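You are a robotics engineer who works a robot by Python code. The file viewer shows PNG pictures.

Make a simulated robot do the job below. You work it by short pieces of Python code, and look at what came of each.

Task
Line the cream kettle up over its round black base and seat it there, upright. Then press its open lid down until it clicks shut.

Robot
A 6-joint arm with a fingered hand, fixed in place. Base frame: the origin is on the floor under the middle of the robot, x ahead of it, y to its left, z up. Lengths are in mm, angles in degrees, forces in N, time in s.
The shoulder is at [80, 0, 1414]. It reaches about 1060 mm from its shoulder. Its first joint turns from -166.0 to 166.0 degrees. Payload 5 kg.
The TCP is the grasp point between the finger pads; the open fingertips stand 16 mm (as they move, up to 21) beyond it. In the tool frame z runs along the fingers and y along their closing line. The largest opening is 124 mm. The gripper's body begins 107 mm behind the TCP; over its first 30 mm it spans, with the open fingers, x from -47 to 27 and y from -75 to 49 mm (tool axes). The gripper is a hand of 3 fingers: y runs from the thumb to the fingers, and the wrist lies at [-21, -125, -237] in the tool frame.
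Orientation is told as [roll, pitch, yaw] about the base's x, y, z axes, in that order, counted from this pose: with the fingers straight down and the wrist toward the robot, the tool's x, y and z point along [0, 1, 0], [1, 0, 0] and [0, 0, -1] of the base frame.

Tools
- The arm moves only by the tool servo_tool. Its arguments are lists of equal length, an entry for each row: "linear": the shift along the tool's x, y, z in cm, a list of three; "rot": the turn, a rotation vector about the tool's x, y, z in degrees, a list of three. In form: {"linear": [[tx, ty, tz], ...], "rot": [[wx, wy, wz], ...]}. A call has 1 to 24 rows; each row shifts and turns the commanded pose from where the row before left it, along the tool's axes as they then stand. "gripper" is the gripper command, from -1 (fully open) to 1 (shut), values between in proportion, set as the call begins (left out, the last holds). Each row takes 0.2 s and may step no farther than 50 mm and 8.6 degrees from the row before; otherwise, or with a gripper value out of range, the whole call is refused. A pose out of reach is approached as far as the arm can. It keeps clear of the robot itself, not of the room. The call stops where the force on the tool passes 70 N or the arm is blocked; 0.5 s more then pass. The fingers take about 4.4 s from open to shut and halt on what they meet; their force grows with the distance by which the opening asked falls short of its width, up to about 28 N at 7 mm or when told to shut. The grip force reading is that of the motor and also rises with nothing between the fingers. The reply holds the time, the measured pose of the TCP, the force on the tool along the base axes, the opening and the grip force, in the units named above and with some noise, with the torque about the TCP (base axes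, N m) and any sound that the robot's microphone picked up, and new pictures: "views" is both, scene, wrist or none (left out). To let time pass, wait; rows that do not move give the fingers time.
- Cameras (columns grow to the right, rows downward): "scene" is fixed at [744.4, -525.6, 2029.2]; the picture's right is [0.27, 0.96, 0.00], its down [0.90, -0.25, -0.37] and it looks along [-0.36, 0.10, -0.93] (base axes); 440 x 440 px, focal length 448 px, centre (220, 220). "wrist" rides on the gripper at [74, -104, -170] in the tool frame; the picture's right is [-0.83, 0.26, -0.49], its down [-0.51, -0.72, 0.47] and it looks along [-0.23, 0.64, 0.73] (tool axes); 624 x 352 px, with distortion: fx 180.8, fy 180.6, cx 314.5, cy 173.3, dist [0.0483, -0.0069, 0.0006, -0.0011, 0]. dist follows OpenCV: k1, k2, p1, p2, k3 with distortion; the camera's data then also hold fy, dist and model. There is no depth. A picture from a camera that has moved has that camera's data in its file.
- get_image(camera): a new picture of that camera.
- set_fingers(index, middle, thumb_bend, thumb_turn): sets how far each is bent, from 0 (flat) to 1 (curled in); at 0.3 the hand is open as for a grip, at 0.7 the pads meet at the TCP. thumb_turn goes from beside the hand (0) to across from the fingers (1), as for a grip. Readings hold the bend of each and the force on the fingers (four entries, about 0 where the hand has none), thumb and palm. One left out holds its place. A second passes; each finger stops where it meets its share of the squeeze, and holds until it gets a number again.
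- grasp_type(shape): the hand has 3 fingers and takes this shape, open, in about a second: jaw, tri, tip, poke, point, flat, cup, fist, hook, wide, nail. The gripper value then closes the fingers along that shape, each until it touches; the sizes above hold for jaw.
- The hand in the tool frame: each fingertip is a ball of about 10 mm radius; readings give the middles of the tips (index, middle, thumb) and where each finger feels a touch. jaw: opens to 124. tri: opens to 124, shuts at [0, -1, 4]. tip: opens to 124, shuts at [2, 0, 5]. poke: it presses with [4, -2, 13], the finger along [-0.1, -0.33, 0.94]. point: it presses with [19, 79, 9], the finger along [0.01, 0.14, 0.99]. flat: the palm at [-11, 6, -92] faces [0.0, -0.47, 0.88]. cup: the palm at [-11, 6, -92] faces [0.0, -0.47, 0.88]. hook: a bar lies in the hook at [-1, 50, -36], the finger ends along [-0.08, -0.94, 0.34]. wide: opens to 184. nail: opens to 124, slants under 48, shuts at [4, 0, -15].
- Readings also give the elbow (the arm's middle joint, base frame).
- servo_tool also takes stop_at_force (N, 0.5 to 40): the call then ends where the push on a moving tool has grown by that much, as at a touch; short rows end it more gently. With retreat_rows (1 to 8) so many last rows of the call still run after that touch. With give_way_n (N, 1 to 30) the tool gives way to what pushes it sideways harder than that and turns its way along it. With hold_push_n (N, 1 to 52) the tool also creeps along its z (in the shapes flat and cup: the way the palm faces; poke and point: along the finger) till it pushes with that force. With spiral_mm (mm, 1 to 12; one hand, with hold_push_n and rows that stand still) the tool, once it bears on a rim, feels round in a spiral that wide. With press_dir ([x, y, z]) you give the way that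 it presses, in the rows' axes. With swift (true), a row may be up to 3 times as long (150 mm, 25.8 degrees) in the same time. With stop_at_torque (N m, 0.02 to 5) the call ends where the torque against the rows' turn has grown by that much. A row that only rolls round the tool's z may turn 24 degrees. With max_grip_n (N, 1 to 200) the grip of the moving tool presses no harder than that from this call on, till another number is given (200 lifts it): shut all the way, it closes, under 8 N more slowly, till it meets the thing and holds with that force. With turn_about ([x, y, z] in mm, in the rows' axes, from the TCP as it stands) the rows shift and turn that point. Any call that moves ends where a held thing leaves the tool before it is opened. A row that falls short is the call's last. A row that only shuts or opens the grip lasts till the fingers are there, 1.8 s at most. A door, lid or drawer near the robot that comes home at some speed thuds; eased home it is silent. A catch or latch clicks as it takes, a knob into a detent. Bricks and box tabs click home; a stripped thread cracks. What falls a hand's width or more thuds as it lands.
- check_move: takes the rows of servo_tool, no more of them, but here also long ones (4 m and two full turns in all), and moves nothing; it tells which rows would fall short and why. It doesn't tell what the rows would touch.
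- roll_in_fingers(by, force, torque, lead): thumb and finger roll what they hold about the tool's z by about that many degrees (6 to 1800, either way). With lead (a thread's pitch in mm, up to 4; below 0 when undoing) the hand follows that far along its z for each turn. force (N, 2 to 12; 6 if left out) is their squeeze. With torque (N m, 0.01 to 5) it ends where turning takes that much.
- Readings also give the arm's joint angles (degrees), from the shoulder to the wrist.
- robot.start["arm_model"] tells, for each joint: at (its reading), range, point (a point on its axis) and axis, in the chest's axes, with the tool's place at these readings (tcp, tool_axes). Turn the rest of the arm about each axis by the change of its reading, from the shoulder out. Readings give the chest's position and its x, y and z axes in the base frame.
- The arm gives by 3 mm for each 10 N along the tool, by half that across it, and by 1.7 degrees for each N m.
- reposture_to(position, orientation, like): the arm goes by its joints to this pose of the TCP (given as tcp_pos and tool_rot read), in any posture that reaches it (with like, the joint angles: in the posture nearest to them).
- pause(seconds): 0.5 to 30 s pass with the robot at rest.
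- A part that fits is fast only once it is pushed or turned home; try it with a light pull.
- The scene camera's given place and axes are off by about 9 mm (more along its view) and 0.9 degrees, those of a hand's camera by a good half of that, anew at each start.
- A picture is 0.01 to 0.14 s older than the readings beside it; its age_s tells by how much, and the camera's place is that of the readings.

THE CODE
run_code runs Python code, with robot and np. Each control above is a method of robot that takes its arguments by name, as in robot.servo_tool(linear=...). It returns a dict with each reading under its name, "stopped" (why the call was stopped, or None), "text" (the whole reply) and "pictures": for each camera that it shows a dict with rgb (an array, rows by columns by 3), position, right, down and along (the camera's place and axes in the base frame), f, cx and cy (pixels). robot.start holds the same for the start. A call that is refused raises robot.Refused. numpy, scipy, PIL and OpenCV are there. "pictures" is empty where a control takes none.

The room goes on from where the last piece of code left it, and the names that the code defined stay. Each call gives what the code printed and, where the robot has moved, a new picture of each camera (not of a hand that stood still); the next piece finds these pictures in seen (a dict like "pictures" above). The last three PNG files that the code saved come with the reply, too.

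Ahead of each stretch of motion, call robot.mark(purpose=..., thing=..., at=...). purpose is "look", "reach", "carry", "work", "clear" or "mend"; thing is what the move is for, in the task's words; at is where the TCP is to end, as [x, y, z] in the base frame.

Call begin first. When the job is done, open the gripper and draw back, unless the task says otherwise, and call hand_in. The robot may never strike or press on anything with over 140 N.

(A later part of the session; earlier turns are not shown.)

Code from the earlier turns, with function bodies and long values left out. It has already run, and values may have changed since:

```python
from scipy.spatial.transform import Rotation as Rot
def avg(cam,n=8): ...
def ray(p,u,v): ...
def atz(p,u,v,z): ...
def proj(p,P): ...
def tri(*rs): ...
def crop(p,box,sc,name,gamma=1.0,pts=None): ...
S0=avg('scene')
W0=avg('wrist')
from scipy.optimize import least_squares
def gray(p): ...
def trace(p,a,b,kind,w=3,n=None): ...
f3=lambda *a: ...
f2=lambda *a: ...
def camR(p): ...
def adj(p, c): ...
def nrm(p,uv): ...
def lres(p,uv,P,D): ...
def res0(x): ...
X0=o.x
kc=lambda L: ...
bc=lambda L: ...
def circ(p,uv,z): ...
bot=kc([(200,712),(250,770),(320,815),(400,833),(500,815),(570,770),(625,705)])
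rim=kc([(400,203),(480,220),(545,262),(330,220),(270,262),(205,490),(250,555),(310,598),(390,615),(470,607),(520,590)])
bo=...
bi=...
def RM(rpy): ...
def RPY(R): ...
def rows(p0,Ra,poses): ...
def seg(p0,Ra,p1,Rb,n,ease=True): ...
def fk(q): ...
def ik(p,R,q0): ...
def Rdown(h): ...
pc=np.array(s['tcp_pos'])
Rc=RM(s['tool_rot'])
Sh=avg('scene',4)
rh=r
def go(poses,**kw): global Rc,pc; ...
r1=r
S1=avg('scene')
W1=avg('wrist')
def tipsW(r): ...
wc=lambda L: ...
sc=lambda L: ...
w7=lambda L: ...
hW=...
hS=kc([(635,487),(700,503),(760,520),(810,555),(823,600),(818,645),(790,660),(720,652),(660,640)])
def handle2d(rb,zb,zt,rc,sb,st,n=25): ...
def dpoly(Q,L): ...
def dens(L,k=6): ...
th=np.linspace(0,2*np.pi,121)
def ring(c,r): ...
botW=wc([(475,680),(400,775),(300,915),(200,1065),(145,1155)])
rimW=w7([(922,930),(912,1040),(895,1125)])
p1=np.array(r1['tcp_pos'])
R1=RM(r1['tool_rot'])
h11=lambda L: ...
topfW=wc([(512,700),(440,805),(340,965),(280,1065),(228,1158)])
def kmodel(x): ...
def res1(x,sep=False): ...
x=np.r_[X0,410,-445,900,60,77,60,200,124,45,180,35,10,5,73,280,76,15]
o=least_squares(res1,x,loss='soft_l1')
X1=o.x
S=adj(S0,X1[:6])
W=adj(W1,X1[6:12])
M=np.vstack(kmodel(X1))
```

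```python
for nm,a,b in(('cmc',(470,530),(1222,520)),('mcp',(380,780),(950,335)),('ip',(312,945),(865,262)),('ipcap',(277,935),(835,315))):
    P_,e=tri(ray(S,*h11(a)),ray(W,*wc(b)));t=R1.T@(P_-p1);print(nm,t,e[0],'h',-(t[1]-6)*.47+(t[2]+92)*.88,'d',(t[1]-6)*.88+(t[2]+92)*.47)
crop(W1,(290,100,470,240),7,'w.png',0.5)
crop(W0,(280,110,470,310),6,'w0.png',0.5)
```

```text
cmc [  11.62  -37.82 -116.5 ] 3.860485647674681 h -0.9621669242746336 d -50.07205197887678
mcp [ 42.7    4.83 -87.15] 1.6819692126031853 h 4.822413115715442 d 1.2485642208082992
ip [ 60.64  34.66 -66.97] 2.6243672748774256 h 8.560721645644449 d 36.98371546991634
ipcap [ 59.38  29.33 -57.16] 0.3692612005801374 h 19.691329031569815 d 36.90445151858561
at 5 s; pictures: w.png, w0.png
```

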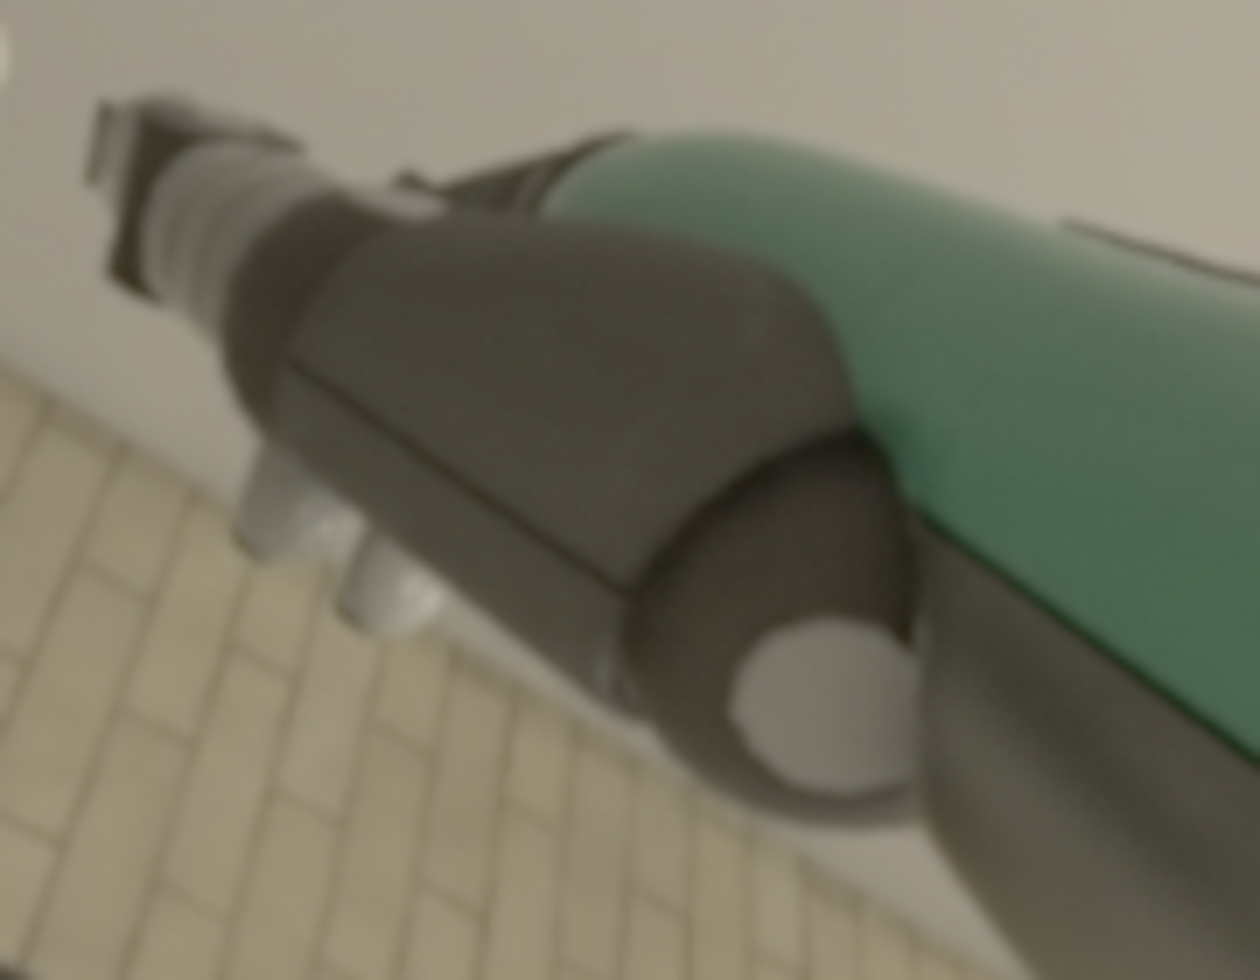

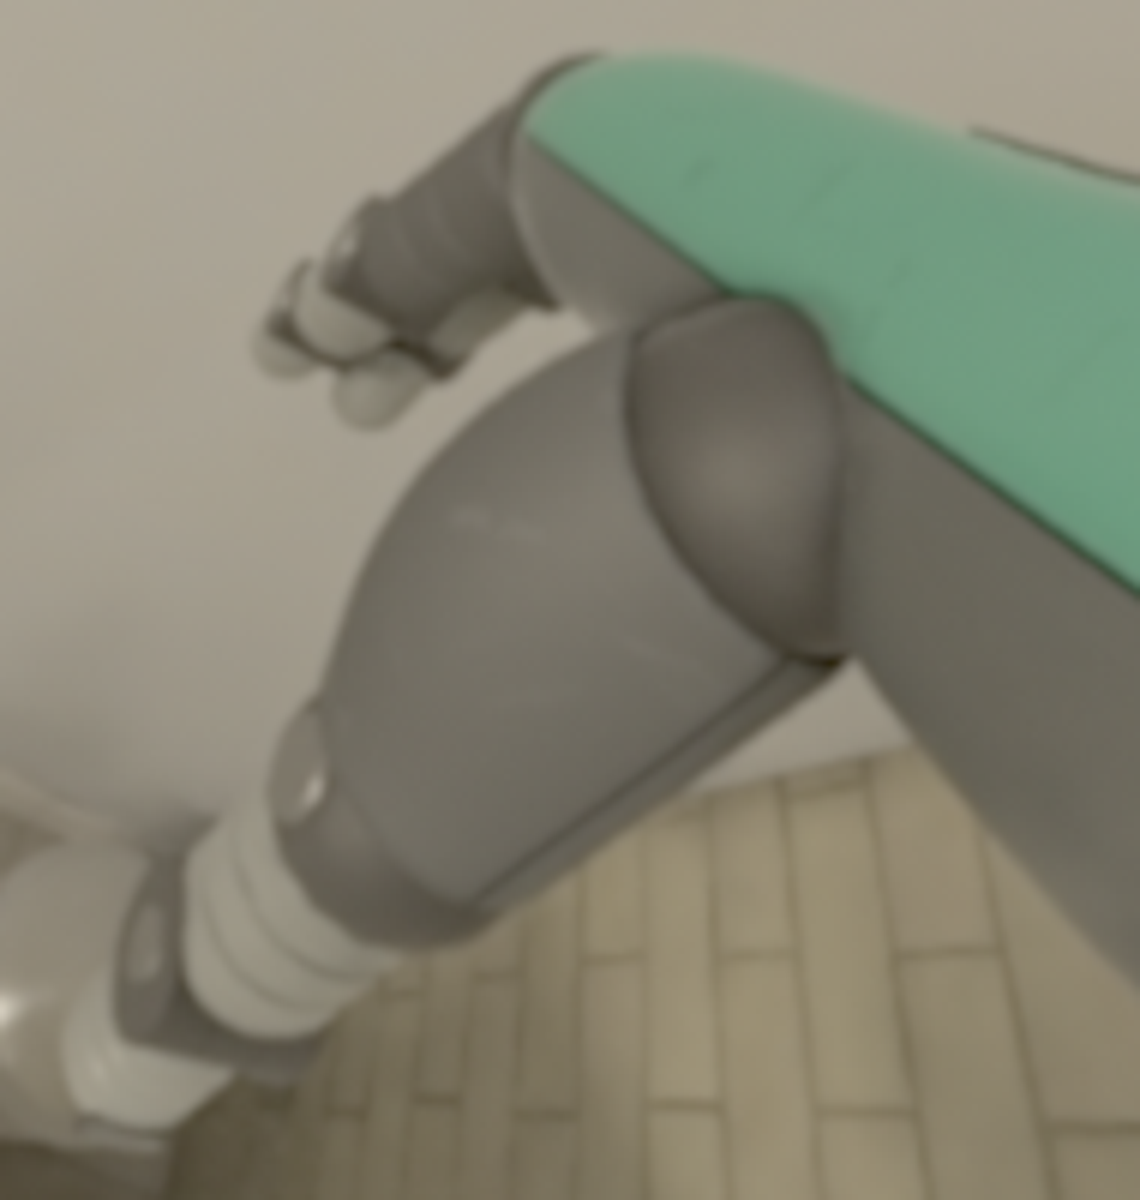

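```python
KC=np.array([413.5,-445.4,0]);ha=np.radians(60.9);hd=np.array([np.cos(ha),np.sin(ha),0]);Z=np.array([0,0,1.])
nT=np.array([0,-.47,.88]);nT/=np.linalg.norm(nT);dT=np.array([0,nT[2],-nT[1]]);palm=np.array([0,6,-92.])
def rotw(ax,deg): return Rot.from_rotvec(np.array(ax)/np.linalg.norm(ax)*np.radians(deg)).as_matrix()
Rg=rotw(np.cross(-hd,-Z),10)@Rdown(60.9-180+28)
barT=palm+20*dT+17.5*nT
bar=KC+124*hd+[0,0,1038]
pg=bar-Rg@barT
print(pg,RPY(Rg),Rg@nT,'mid finger',pg+Rg@(palm+20*dT+36*nT+[-15,0,0]),'thumb',pg+Rg@(palm+20*dT+17*nT+[52,0,0]))
robot.mark(purpose="reach",thing="cream kettle's handle",at=pg.tolist())
r2=go(seg(pc,Rc,pg+14*hd,Rg,9))
S2=avg('scene');W2=avg('wrist')
crop(S2,(170,190,330,320),7,'scene.png',0.6,[((255,0,0),proj(S,tipsW(r2)))])
W=adj(W2,X1[6:12])
crop(W2,(180,60,500,352),4,'w.png',0.6,[((255,0,0),proj(W,tipsW(r2))),((255,0,0),proj(W,M))])
```

```text
[ 457.61 -403.   1026.45] [-81.15  -4.68  -1.46] [-0.48 -0.86 -0.17] mid finger [ 463.65 -355.23 1049.56] thumb [ 478.44 -328.73  986.88]
t: 7.4
tcp_pos: [465.2, -388.7, 1026.9]
tool_rot: [-81.4, -4.3, -1.4]
contact_force: [-0.1, -0.1, 0.1]
ft_torque: [0.0, -0.01, 0.02]
opening: 40.1
finger_force: 0.0
shape: hook
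bend: [0.59, 0.52, 0.78, 0.13]
finger forces: [0.0, 0.0, 0.0, 0.1, 0.0, 0.0]
fingertips: [[11.9, 41.7, -20.1], [-14.9, 47.7, -12.0], [61.1, 59.2, -51.0]]
joint angles: [30.5, -13.5, 0.0, 120.8, -49.2, -31.4, -34.9]
elbow: [30.7, 27.8, 1001.8]
joints allow a turn about the tool's z of: [0.0, -150.0]
chest position: [-0.8, -1.0, 1414.0]
chest axes: [[1.0, 0.0, 0.0], [0.0, 1.0, 0.0001], [0.0, -0.0001, 1.0]]
at 7 s; pictures: scene, wrist, scene.png, w.png
```

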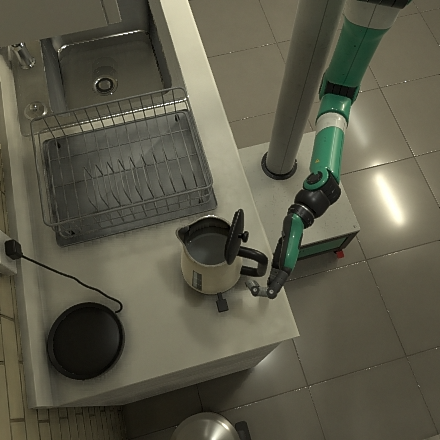

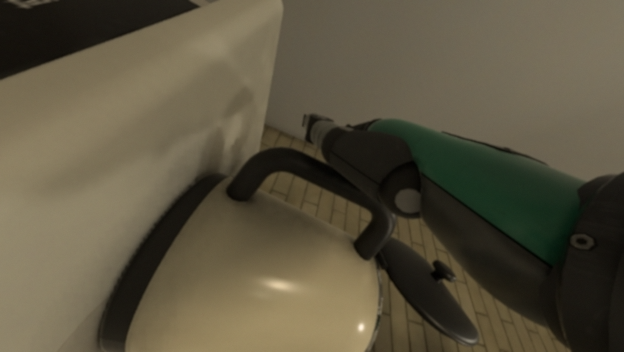

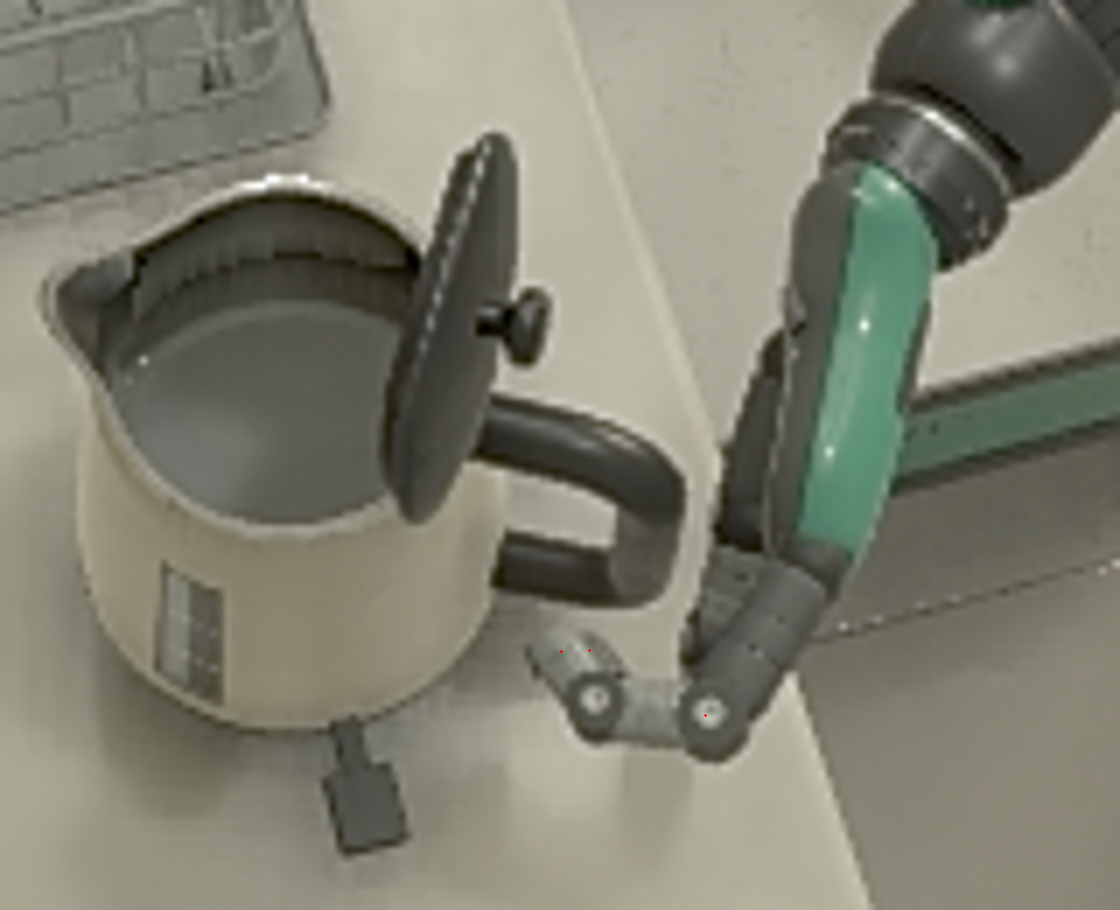

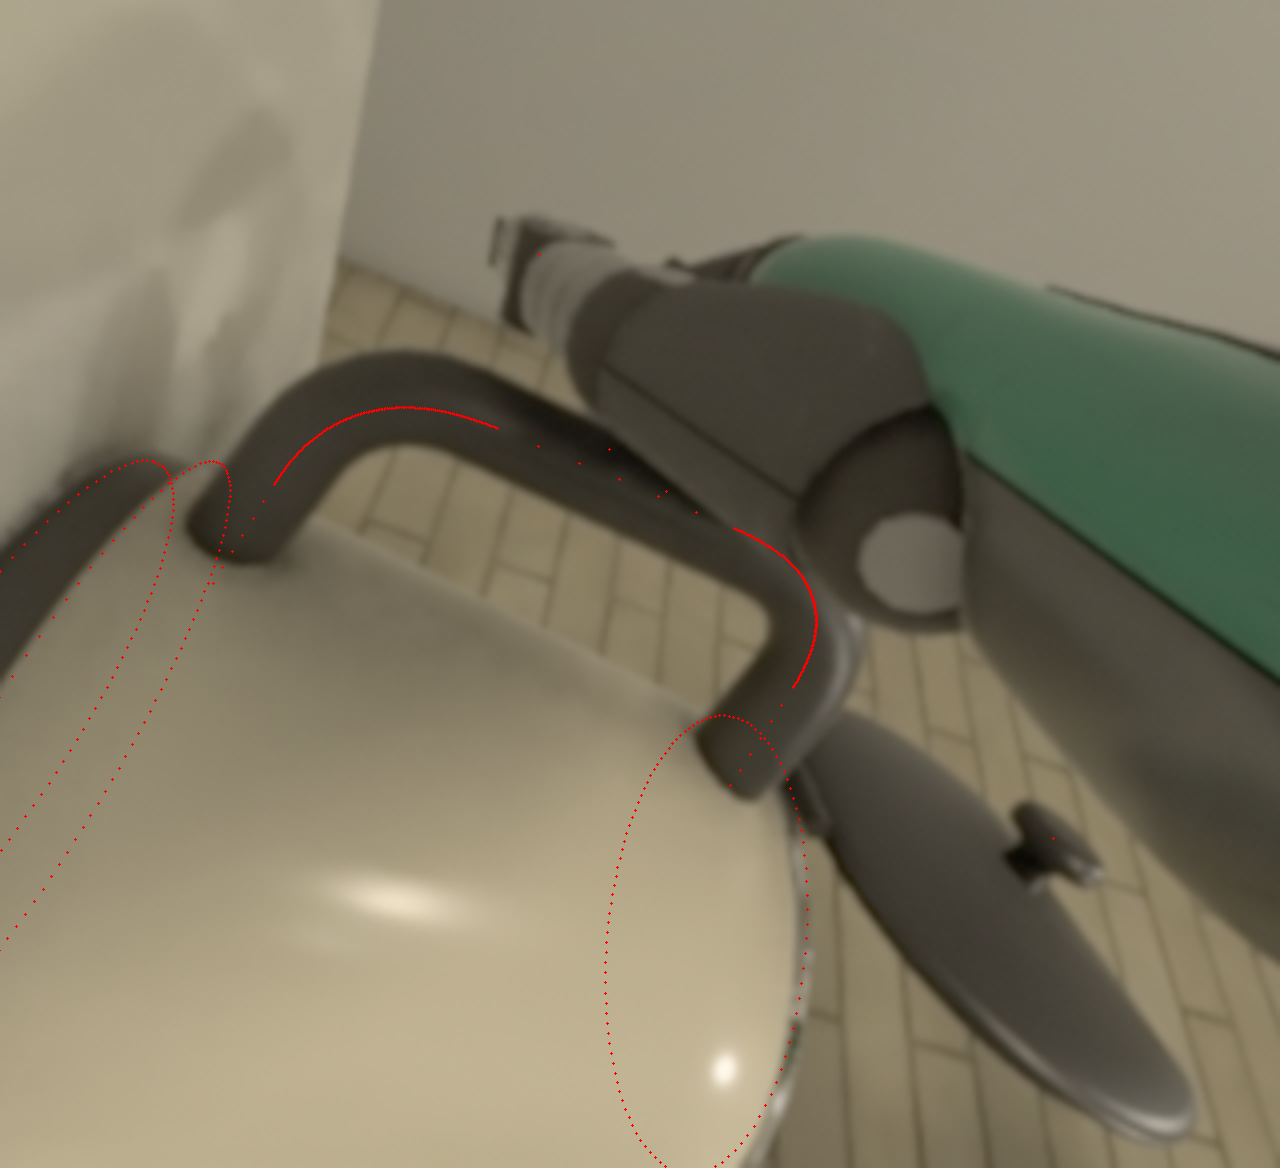

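```python
r3=go(seg(pc,Rc,pg-4*hd,Rg,6,ease=False),stop_at_force=2.0)
S3=avg('scene');W3=avg('wrist')
crop(S3,(170,190,330,320),7,'scene.png',0.6,[((255,0,0),proj(S,tipsW(r3))),((255,0,0),proj(S,M))])
W=adj(W3,X1[6:12])
crop(W3,(60,60,500,352),3,'w.png',0.6,[((255,0,0),proj(W,tipsW(r3))),((255,0,0),proj(W,M))])
```

```text
t: 8.9
tcp_pos: [458.5, -398.5, 1025.5]
tool_rot: [-80.9, -4.5, -1.5]
contact_force: [0.1, 0.8, 0.1]
ft_torque: [-0.01, -0.02, 0.01]
opening: 40.1
finger_force: 0.1
shape: hook
bend: [0.59, 0.52, 0.76, 0.13]
finger forces: [0.0, 0.1, 0.0, 0.1, 0.6, 0.0]
fingertips: [[11.9, 41.7, -20.1], [-14.9, 47.7, -12.0], [61.1, 59.2, -51.0]]
touch: [-, -, [44.9, 13.0, -67.1]]
joint angles: [32.6, -13.4, 0.0, 120.9, -45.6, -30.3, -37.7]
elbow: [32.0, 30.5, 999.7]
joints allow a turn about the tool's z of: [0.0, -150.0]
chest position: [-0.8, -0.9, 1414.0]
chest axes: [[1.0, 0.0, 0.0], [0.0, 1.0, 0.0], [0.0, 0.0, 1.0]]
stopped in row 5: the force on the tool changed by as much as was asked; the commanded pose now lies on the row's line, as far along as the tool got
at 9 s; pictures: scene, wrist, scene.png, w.png
```

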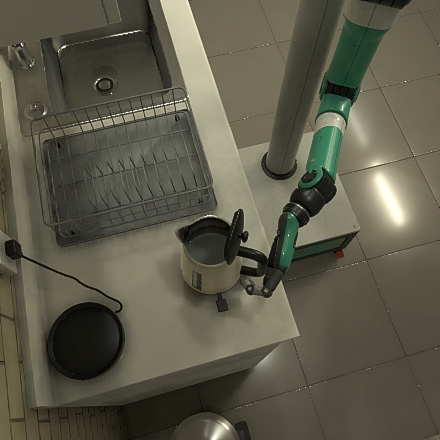

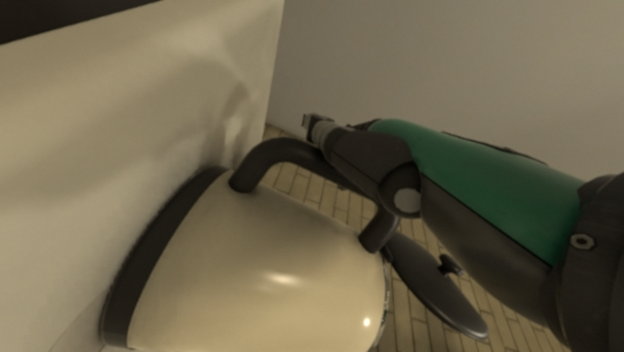

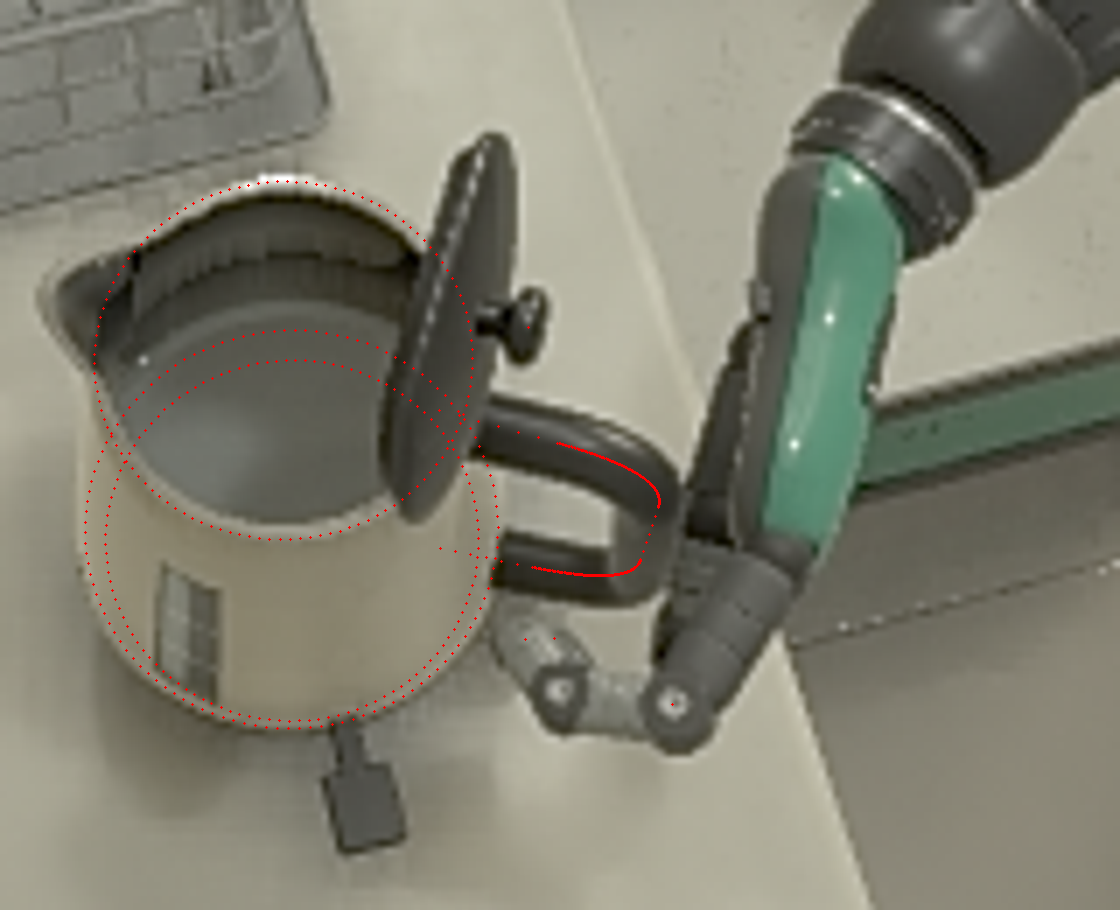

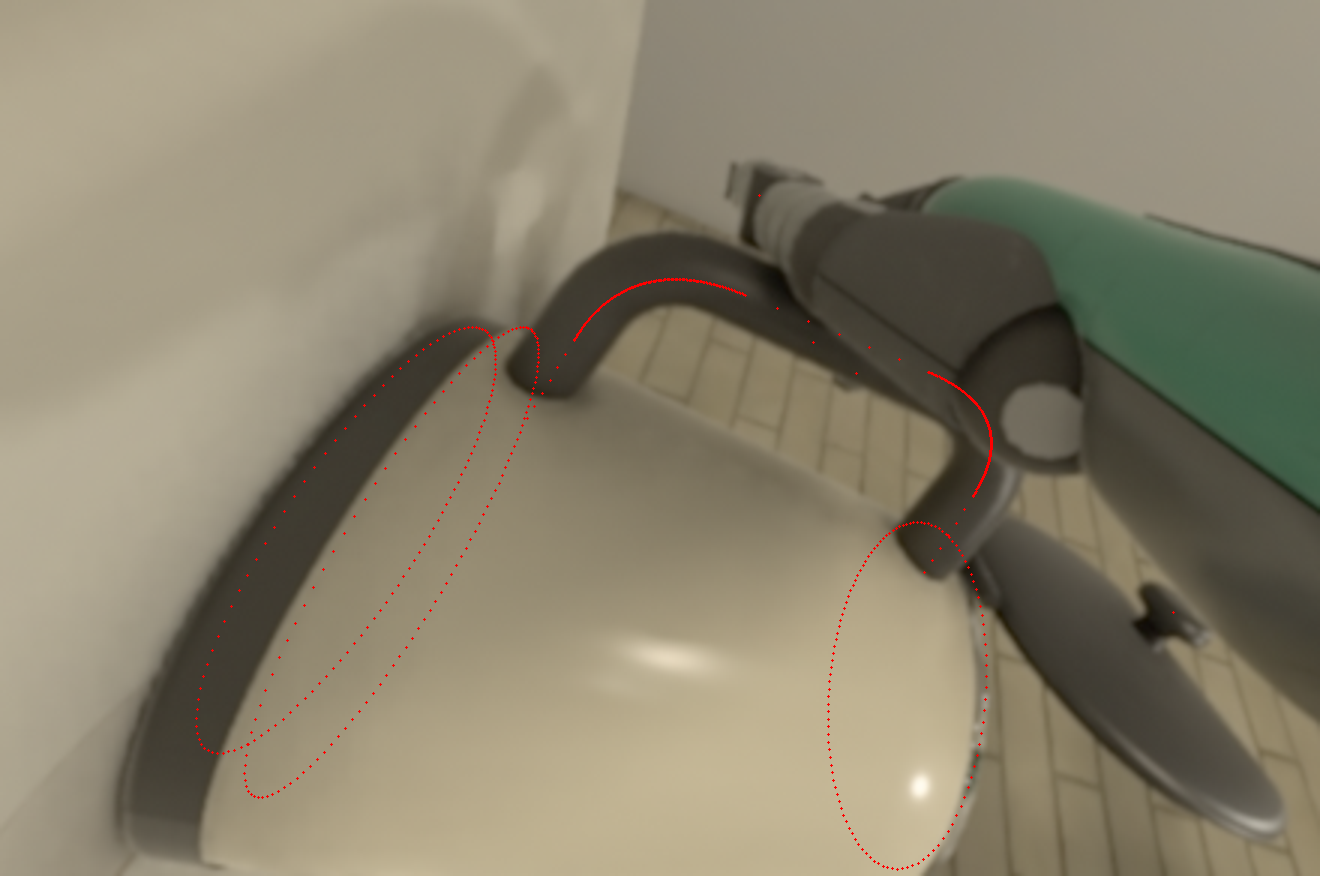

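```python
Rc=Rg; pc=pg+hd*float((np.array(r3['tcp_pos'])-pg)@hd)
r4=go([(pc,Rc)],gripper=0.0)
def hd_(r): return [(round(t[0]),round((t-palm)@dT),round((t-palm)@nT)) for t in np.array(r['fingertips'])]
print(hd_(r3),hd_(r4))
def look(r,box=(170,190,330,320),sc_=7,n=6):
    Sx=avg('scene',n);Wx=avg('wrist',n)
    crop(Sx,box,sc_,'scene.png',0.6); crop(Wx,(60,60,500,352),3,'w.png',0.6); return Sx,Wx
S4,W4=look(r4)
```

```text
t: 10.2
tcp_pos: [458.5, -398.4, 1025.4]
tool_rot: [-81.0, -4.5, -1.5]
contact_force: [0.3, 0.2, -0.8]
mean force: [0.31, 0.74, -0.33]
ft_torque: [-0.02, 0.01, 0.01]
opening: 19.8
finger_force: 0.0
shape: hook
bend: [0.81, 0.79, 0.75, 0.13]
finger forces: [0.0, 0.0, 0.0, 0.0, 0.5, 0.1]
fingertips: [[10.2, 14.3, -39.8], [-15.2, 15.7, -34.8], [61.1, 59.2, -51.0]]
touch: [-, -, [43.5, 13.7, -66.9]]
joint angles: [32.6, -13.4, 0.0, 120.9, -45.6, -30.3, -37.7]
elbow: [32.0, 30.5, 999.7]
joints allow a turn about the tool's z of: [0.0, -150.0]
chest position: [-0.8, -0.9, 1414.0]
chest axes: [[1.0, 0.0, 0.0], [0.0, 1.0, 0.0], [0.0, 0.0, 1.0]]
[(12, 65, 47), (-15, 74, 51), (61, 66, 11)] [(10, 32, 42), (-15, 36, 46), (61, 66, 11)]
at 10 s; pictures: scene, wrist, scene.png, w.png
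```

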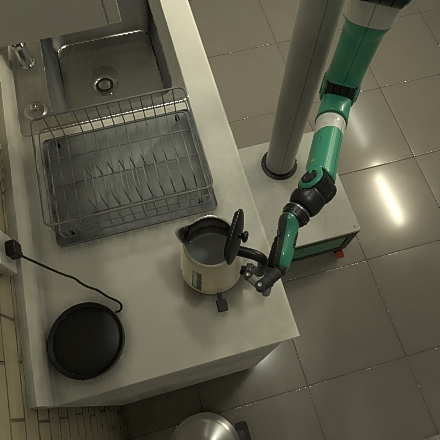

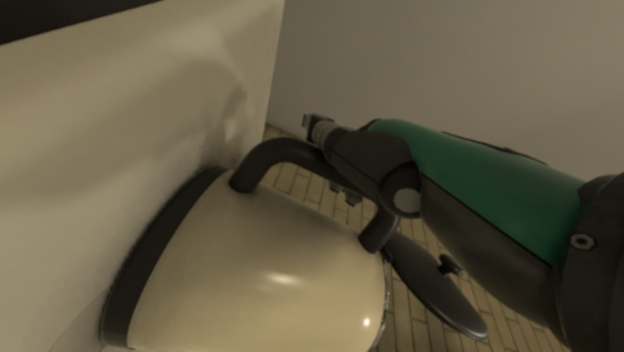

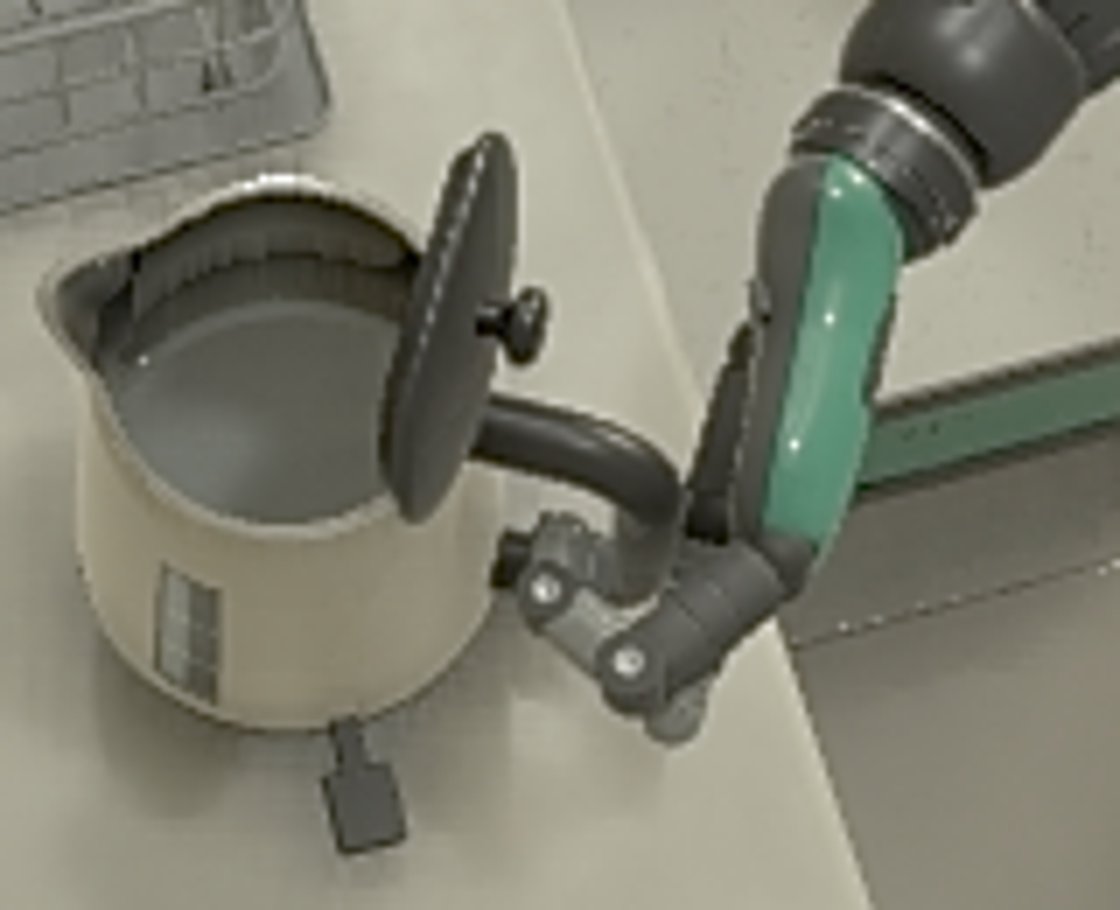

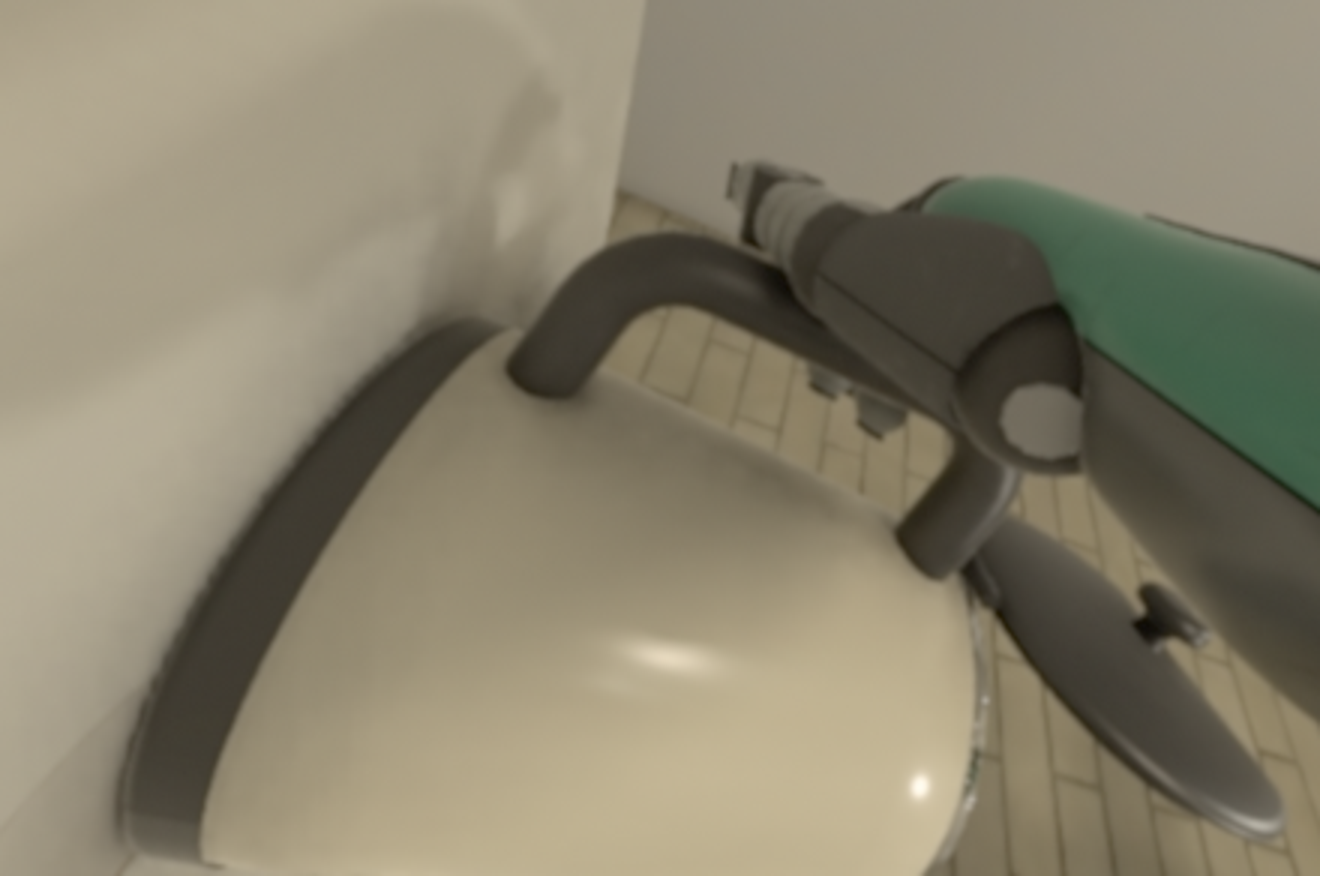

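```python
def onplane(p,uv,r,xx):
    o,d=ray(p,*uv);R=RM(r['tool_rot']);t=np.array(r['tcp_pos']);o=R.T@(o-t);d=R.T@d
    q=o+d*(xx-o[0])/d[0];return np.array([(q-palm)@dT,(q-palm)@nT])
s7=lambda L:np.array(L)/7+[169.5,189.5]
for nm,r_,pts in(('r2',r2,[(708,711),(596,698),(560,650)]),('r3',r3,[(674,701),(558,691),(525,638)]),('r4',r4,[(627,660),(545,590),(565,540)])):
    print(nm,[onplane(S,s7(p_),r_,xx) for p_,xx in zip(pts,(-28,-27,-15))],hd_(r_)[1])
print('r1',[onplane(S,h11(p_),r1,xx) for p_,xx in zip([(408,1078),(232,1048),(160,975)],(-28,-27,-15))])
print('prox axis',onplane(S,s7((755,575)),r4,-15),onplane(S,s7((765,570)),r3,-15),'palm',[onplane(S,s7(p_),r4,-28) for p_ in((733,520),(738,450),(755,330))])
R4=RM(r4['tool_rot']);h3=kmodel(X1)[0];ht=(h3-r4['tcp_pos'])@R4
print(np.c_[ht[:,0],(ht-palm)@dT,(ht-palm)@nT][::14].round(1))
crop(S4,(232,240,300,305),16,'hand.png',0.55,[((255,0,0),proj(S,tipsW(r4)))])
crop(W4,(80,130,300,352),5,'w.png',0.55)
crop(W4,(290,170,510,352),5,'w2.png',0.55)
```

```text
r2 [array([86.6 ,  0.55]), array([89.81, 35.18]), array([74.23, 51.59])] (-15, 74, 51)
r3 [array([87.07, -1.  ]), array([91.43, 34.83]), array([74.04, 51.13])] (-15, 74, 51)
r4 [array([77.53, 16.16]), array([60.71, 46.57]), array([39.88, 46.37])] (-15, 36, 46)
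r1 [array([83.15,  0.15]), array([86.56, 35.71]), array([72.62, 51.53])]
prox axis [ 38.69 -15.13] [ 36.45 -17.97] palm [array([26.41, -6.16]), array([ 3.38, -2.78]), array([-37.63,   0.52])]
[[ 87.5  22.  107.6]
 [ 87.1  21.9  69.6]
 [ 86.4  21.9  63.2]
 [ 85.   21.9  57.4]
 [ 82.9  21.9  52.1]
 [ 80.1  21.8  47.4]
 [ 76.7  21.8  43.3]
 [ 72.6  21.8  39.7]
 [ 67.9  21.8  36.7]
 [ 62.5  21.7  34.2]
 [ 56.4  21.7  32.3]
 [ 10.5  21.5  24. ]
 [-15.8  21.4  19.6]
 [-22.   21.4  19.4]
 [-27.7  21.3  20. ]
 [-32.9  21.3  21.4]
 [-37.6  21.3  23.6]
 [-41.8  21.3  26.5]
 [-45.5  21.3  30.2]
 [-48.7  21.3  34.7]
 [-51.5  21.3  40. ]
 [-53.7  21.3  46. ]]
at 10 s; pictures: hand.png, w.png, w2.png
```

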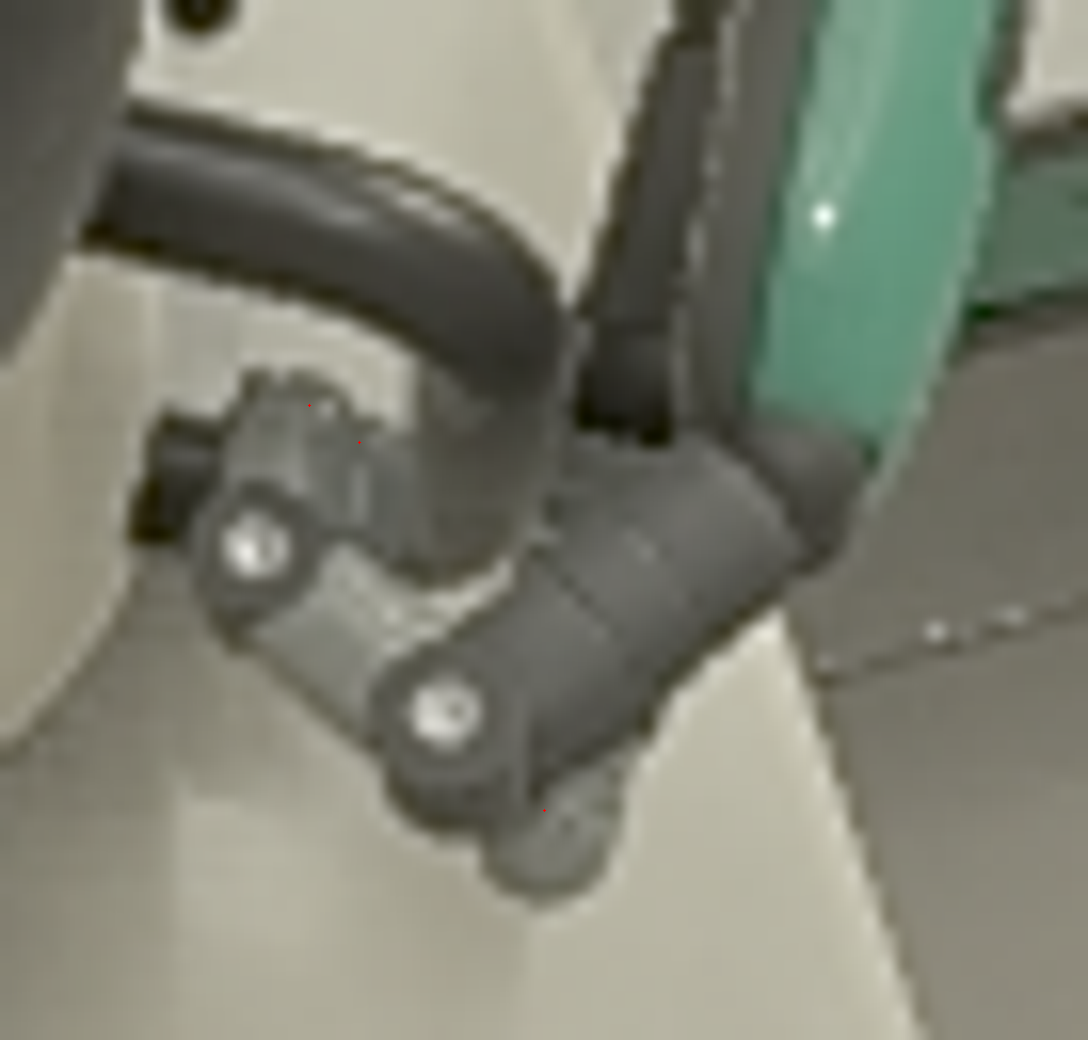

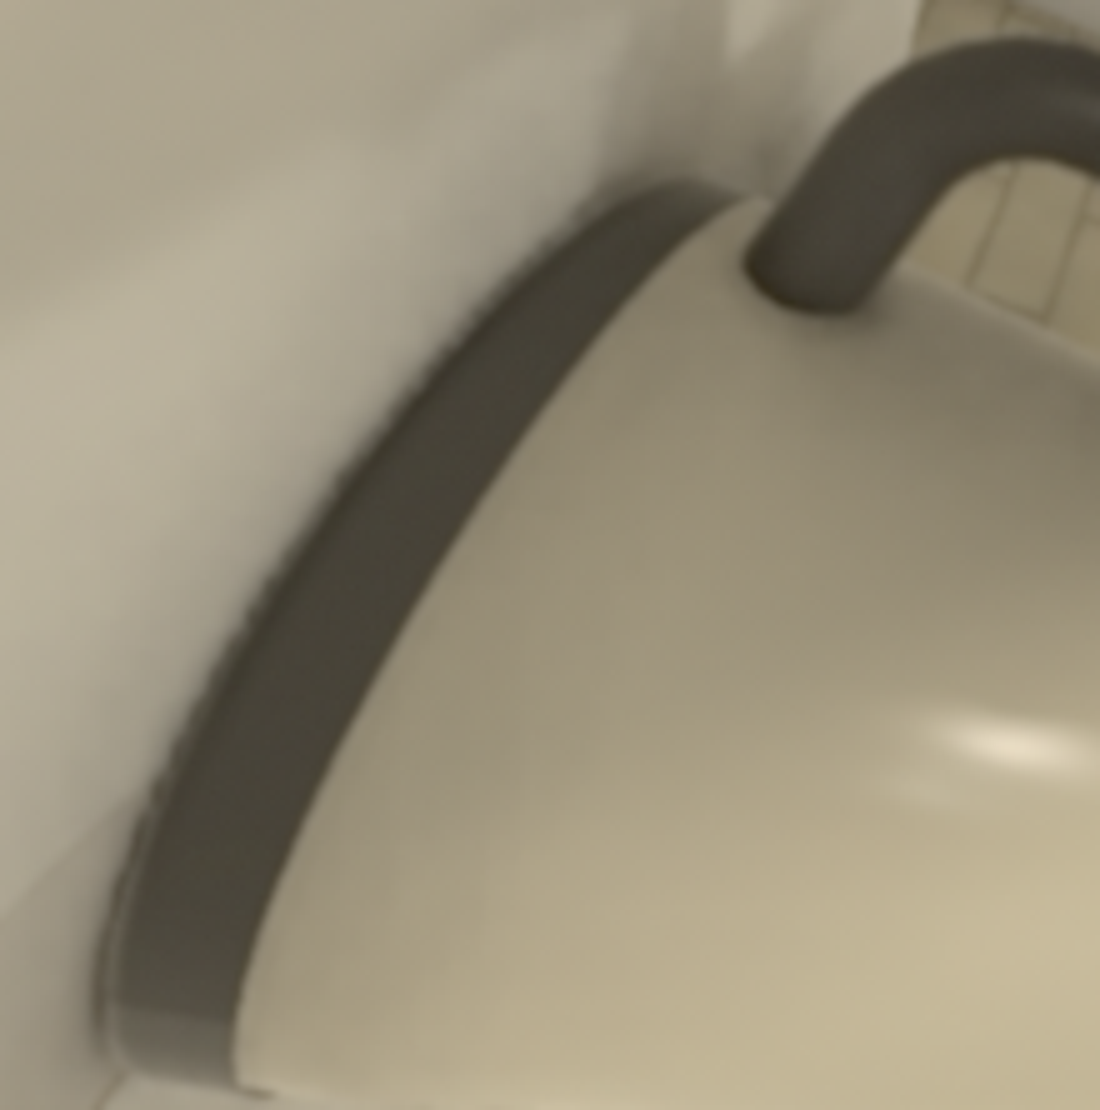

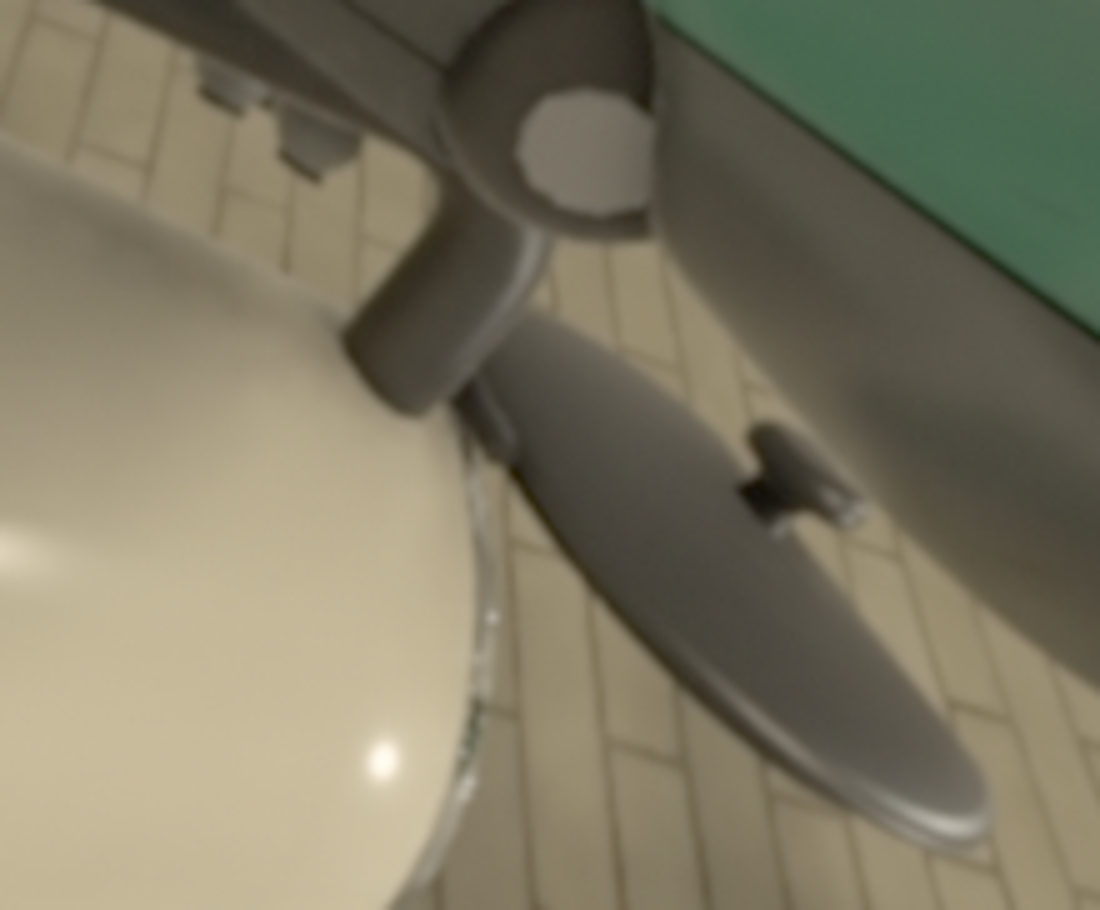

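```python
piv=pc+Rc@np.array([55,25,-60.])
Rp=rotw(np.cross(-hd,-Z),2)
pn=piv+Rp@(pc-piv)-16.5*(Rc@dT); Rn=Rp@Rc
robot.mark(purpose="reach",thing="cream kettle's handle",at=pn.tolist())
r5=go(seg(pc,Rc,pn,Rn,4))
def tch(r):
    return [None if (t is None or isinstance(t,str)) else (round(t[0]),round((np.array(t)-palm)@dT),round((np.array(t)-palm)@nT)) for t in r.get('touch',[])]
print(hd_(r5),r5.get('touch'))
S5,W5=look(r5)
```

```text
t: 11.4
tcp_pos: [444.2, -392.3, 1022.0]
tool_rot: [-79.5, -5.6, -2.0]
contact_force: [2.1, -0.9, 0.6]
ft_torque: [0.16, -0.06, -0.18]
opening: 20.1
finger_force: 0.0
shape: hook
bend: [0.81, 0.78, 0.76, 0.13]
finger forces: [3.0, 0.0, 0.0, 0.1, 3.0, 0.1]
fingertips: [[9.7, 14.8, -39.0], [-15.2, 15.7, -34.8], [60.5, 59.6, -50.3]]
touch: [[10.7, 14.4, -47.6], -, [45.8, 18.6, -65.4]]
joint angles: [33.0, -15.6, 0.0, 122.8, -44.8, -30.3, -36.7]
elbow: [18.2, 37.8, 1001.1]
joints allow a turn about the tool's z of: [0.0, -150.0]
chest position: [-0.7, -1.0, 1414.0]
chest axes: [[1.0, 0.0, -0.0001], [0.0, 1.0, 0.0001], [0.0001, -0.0001, 1.0]]
[(10, 33, 43), (-15, 36, 46), (60, 67, 12)] [[10.7, 14.4, -47.6], None, [45.8, 18.6, -65.4]]
at 11 s; pictures: scene, wrist, scene.png, w.png
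```

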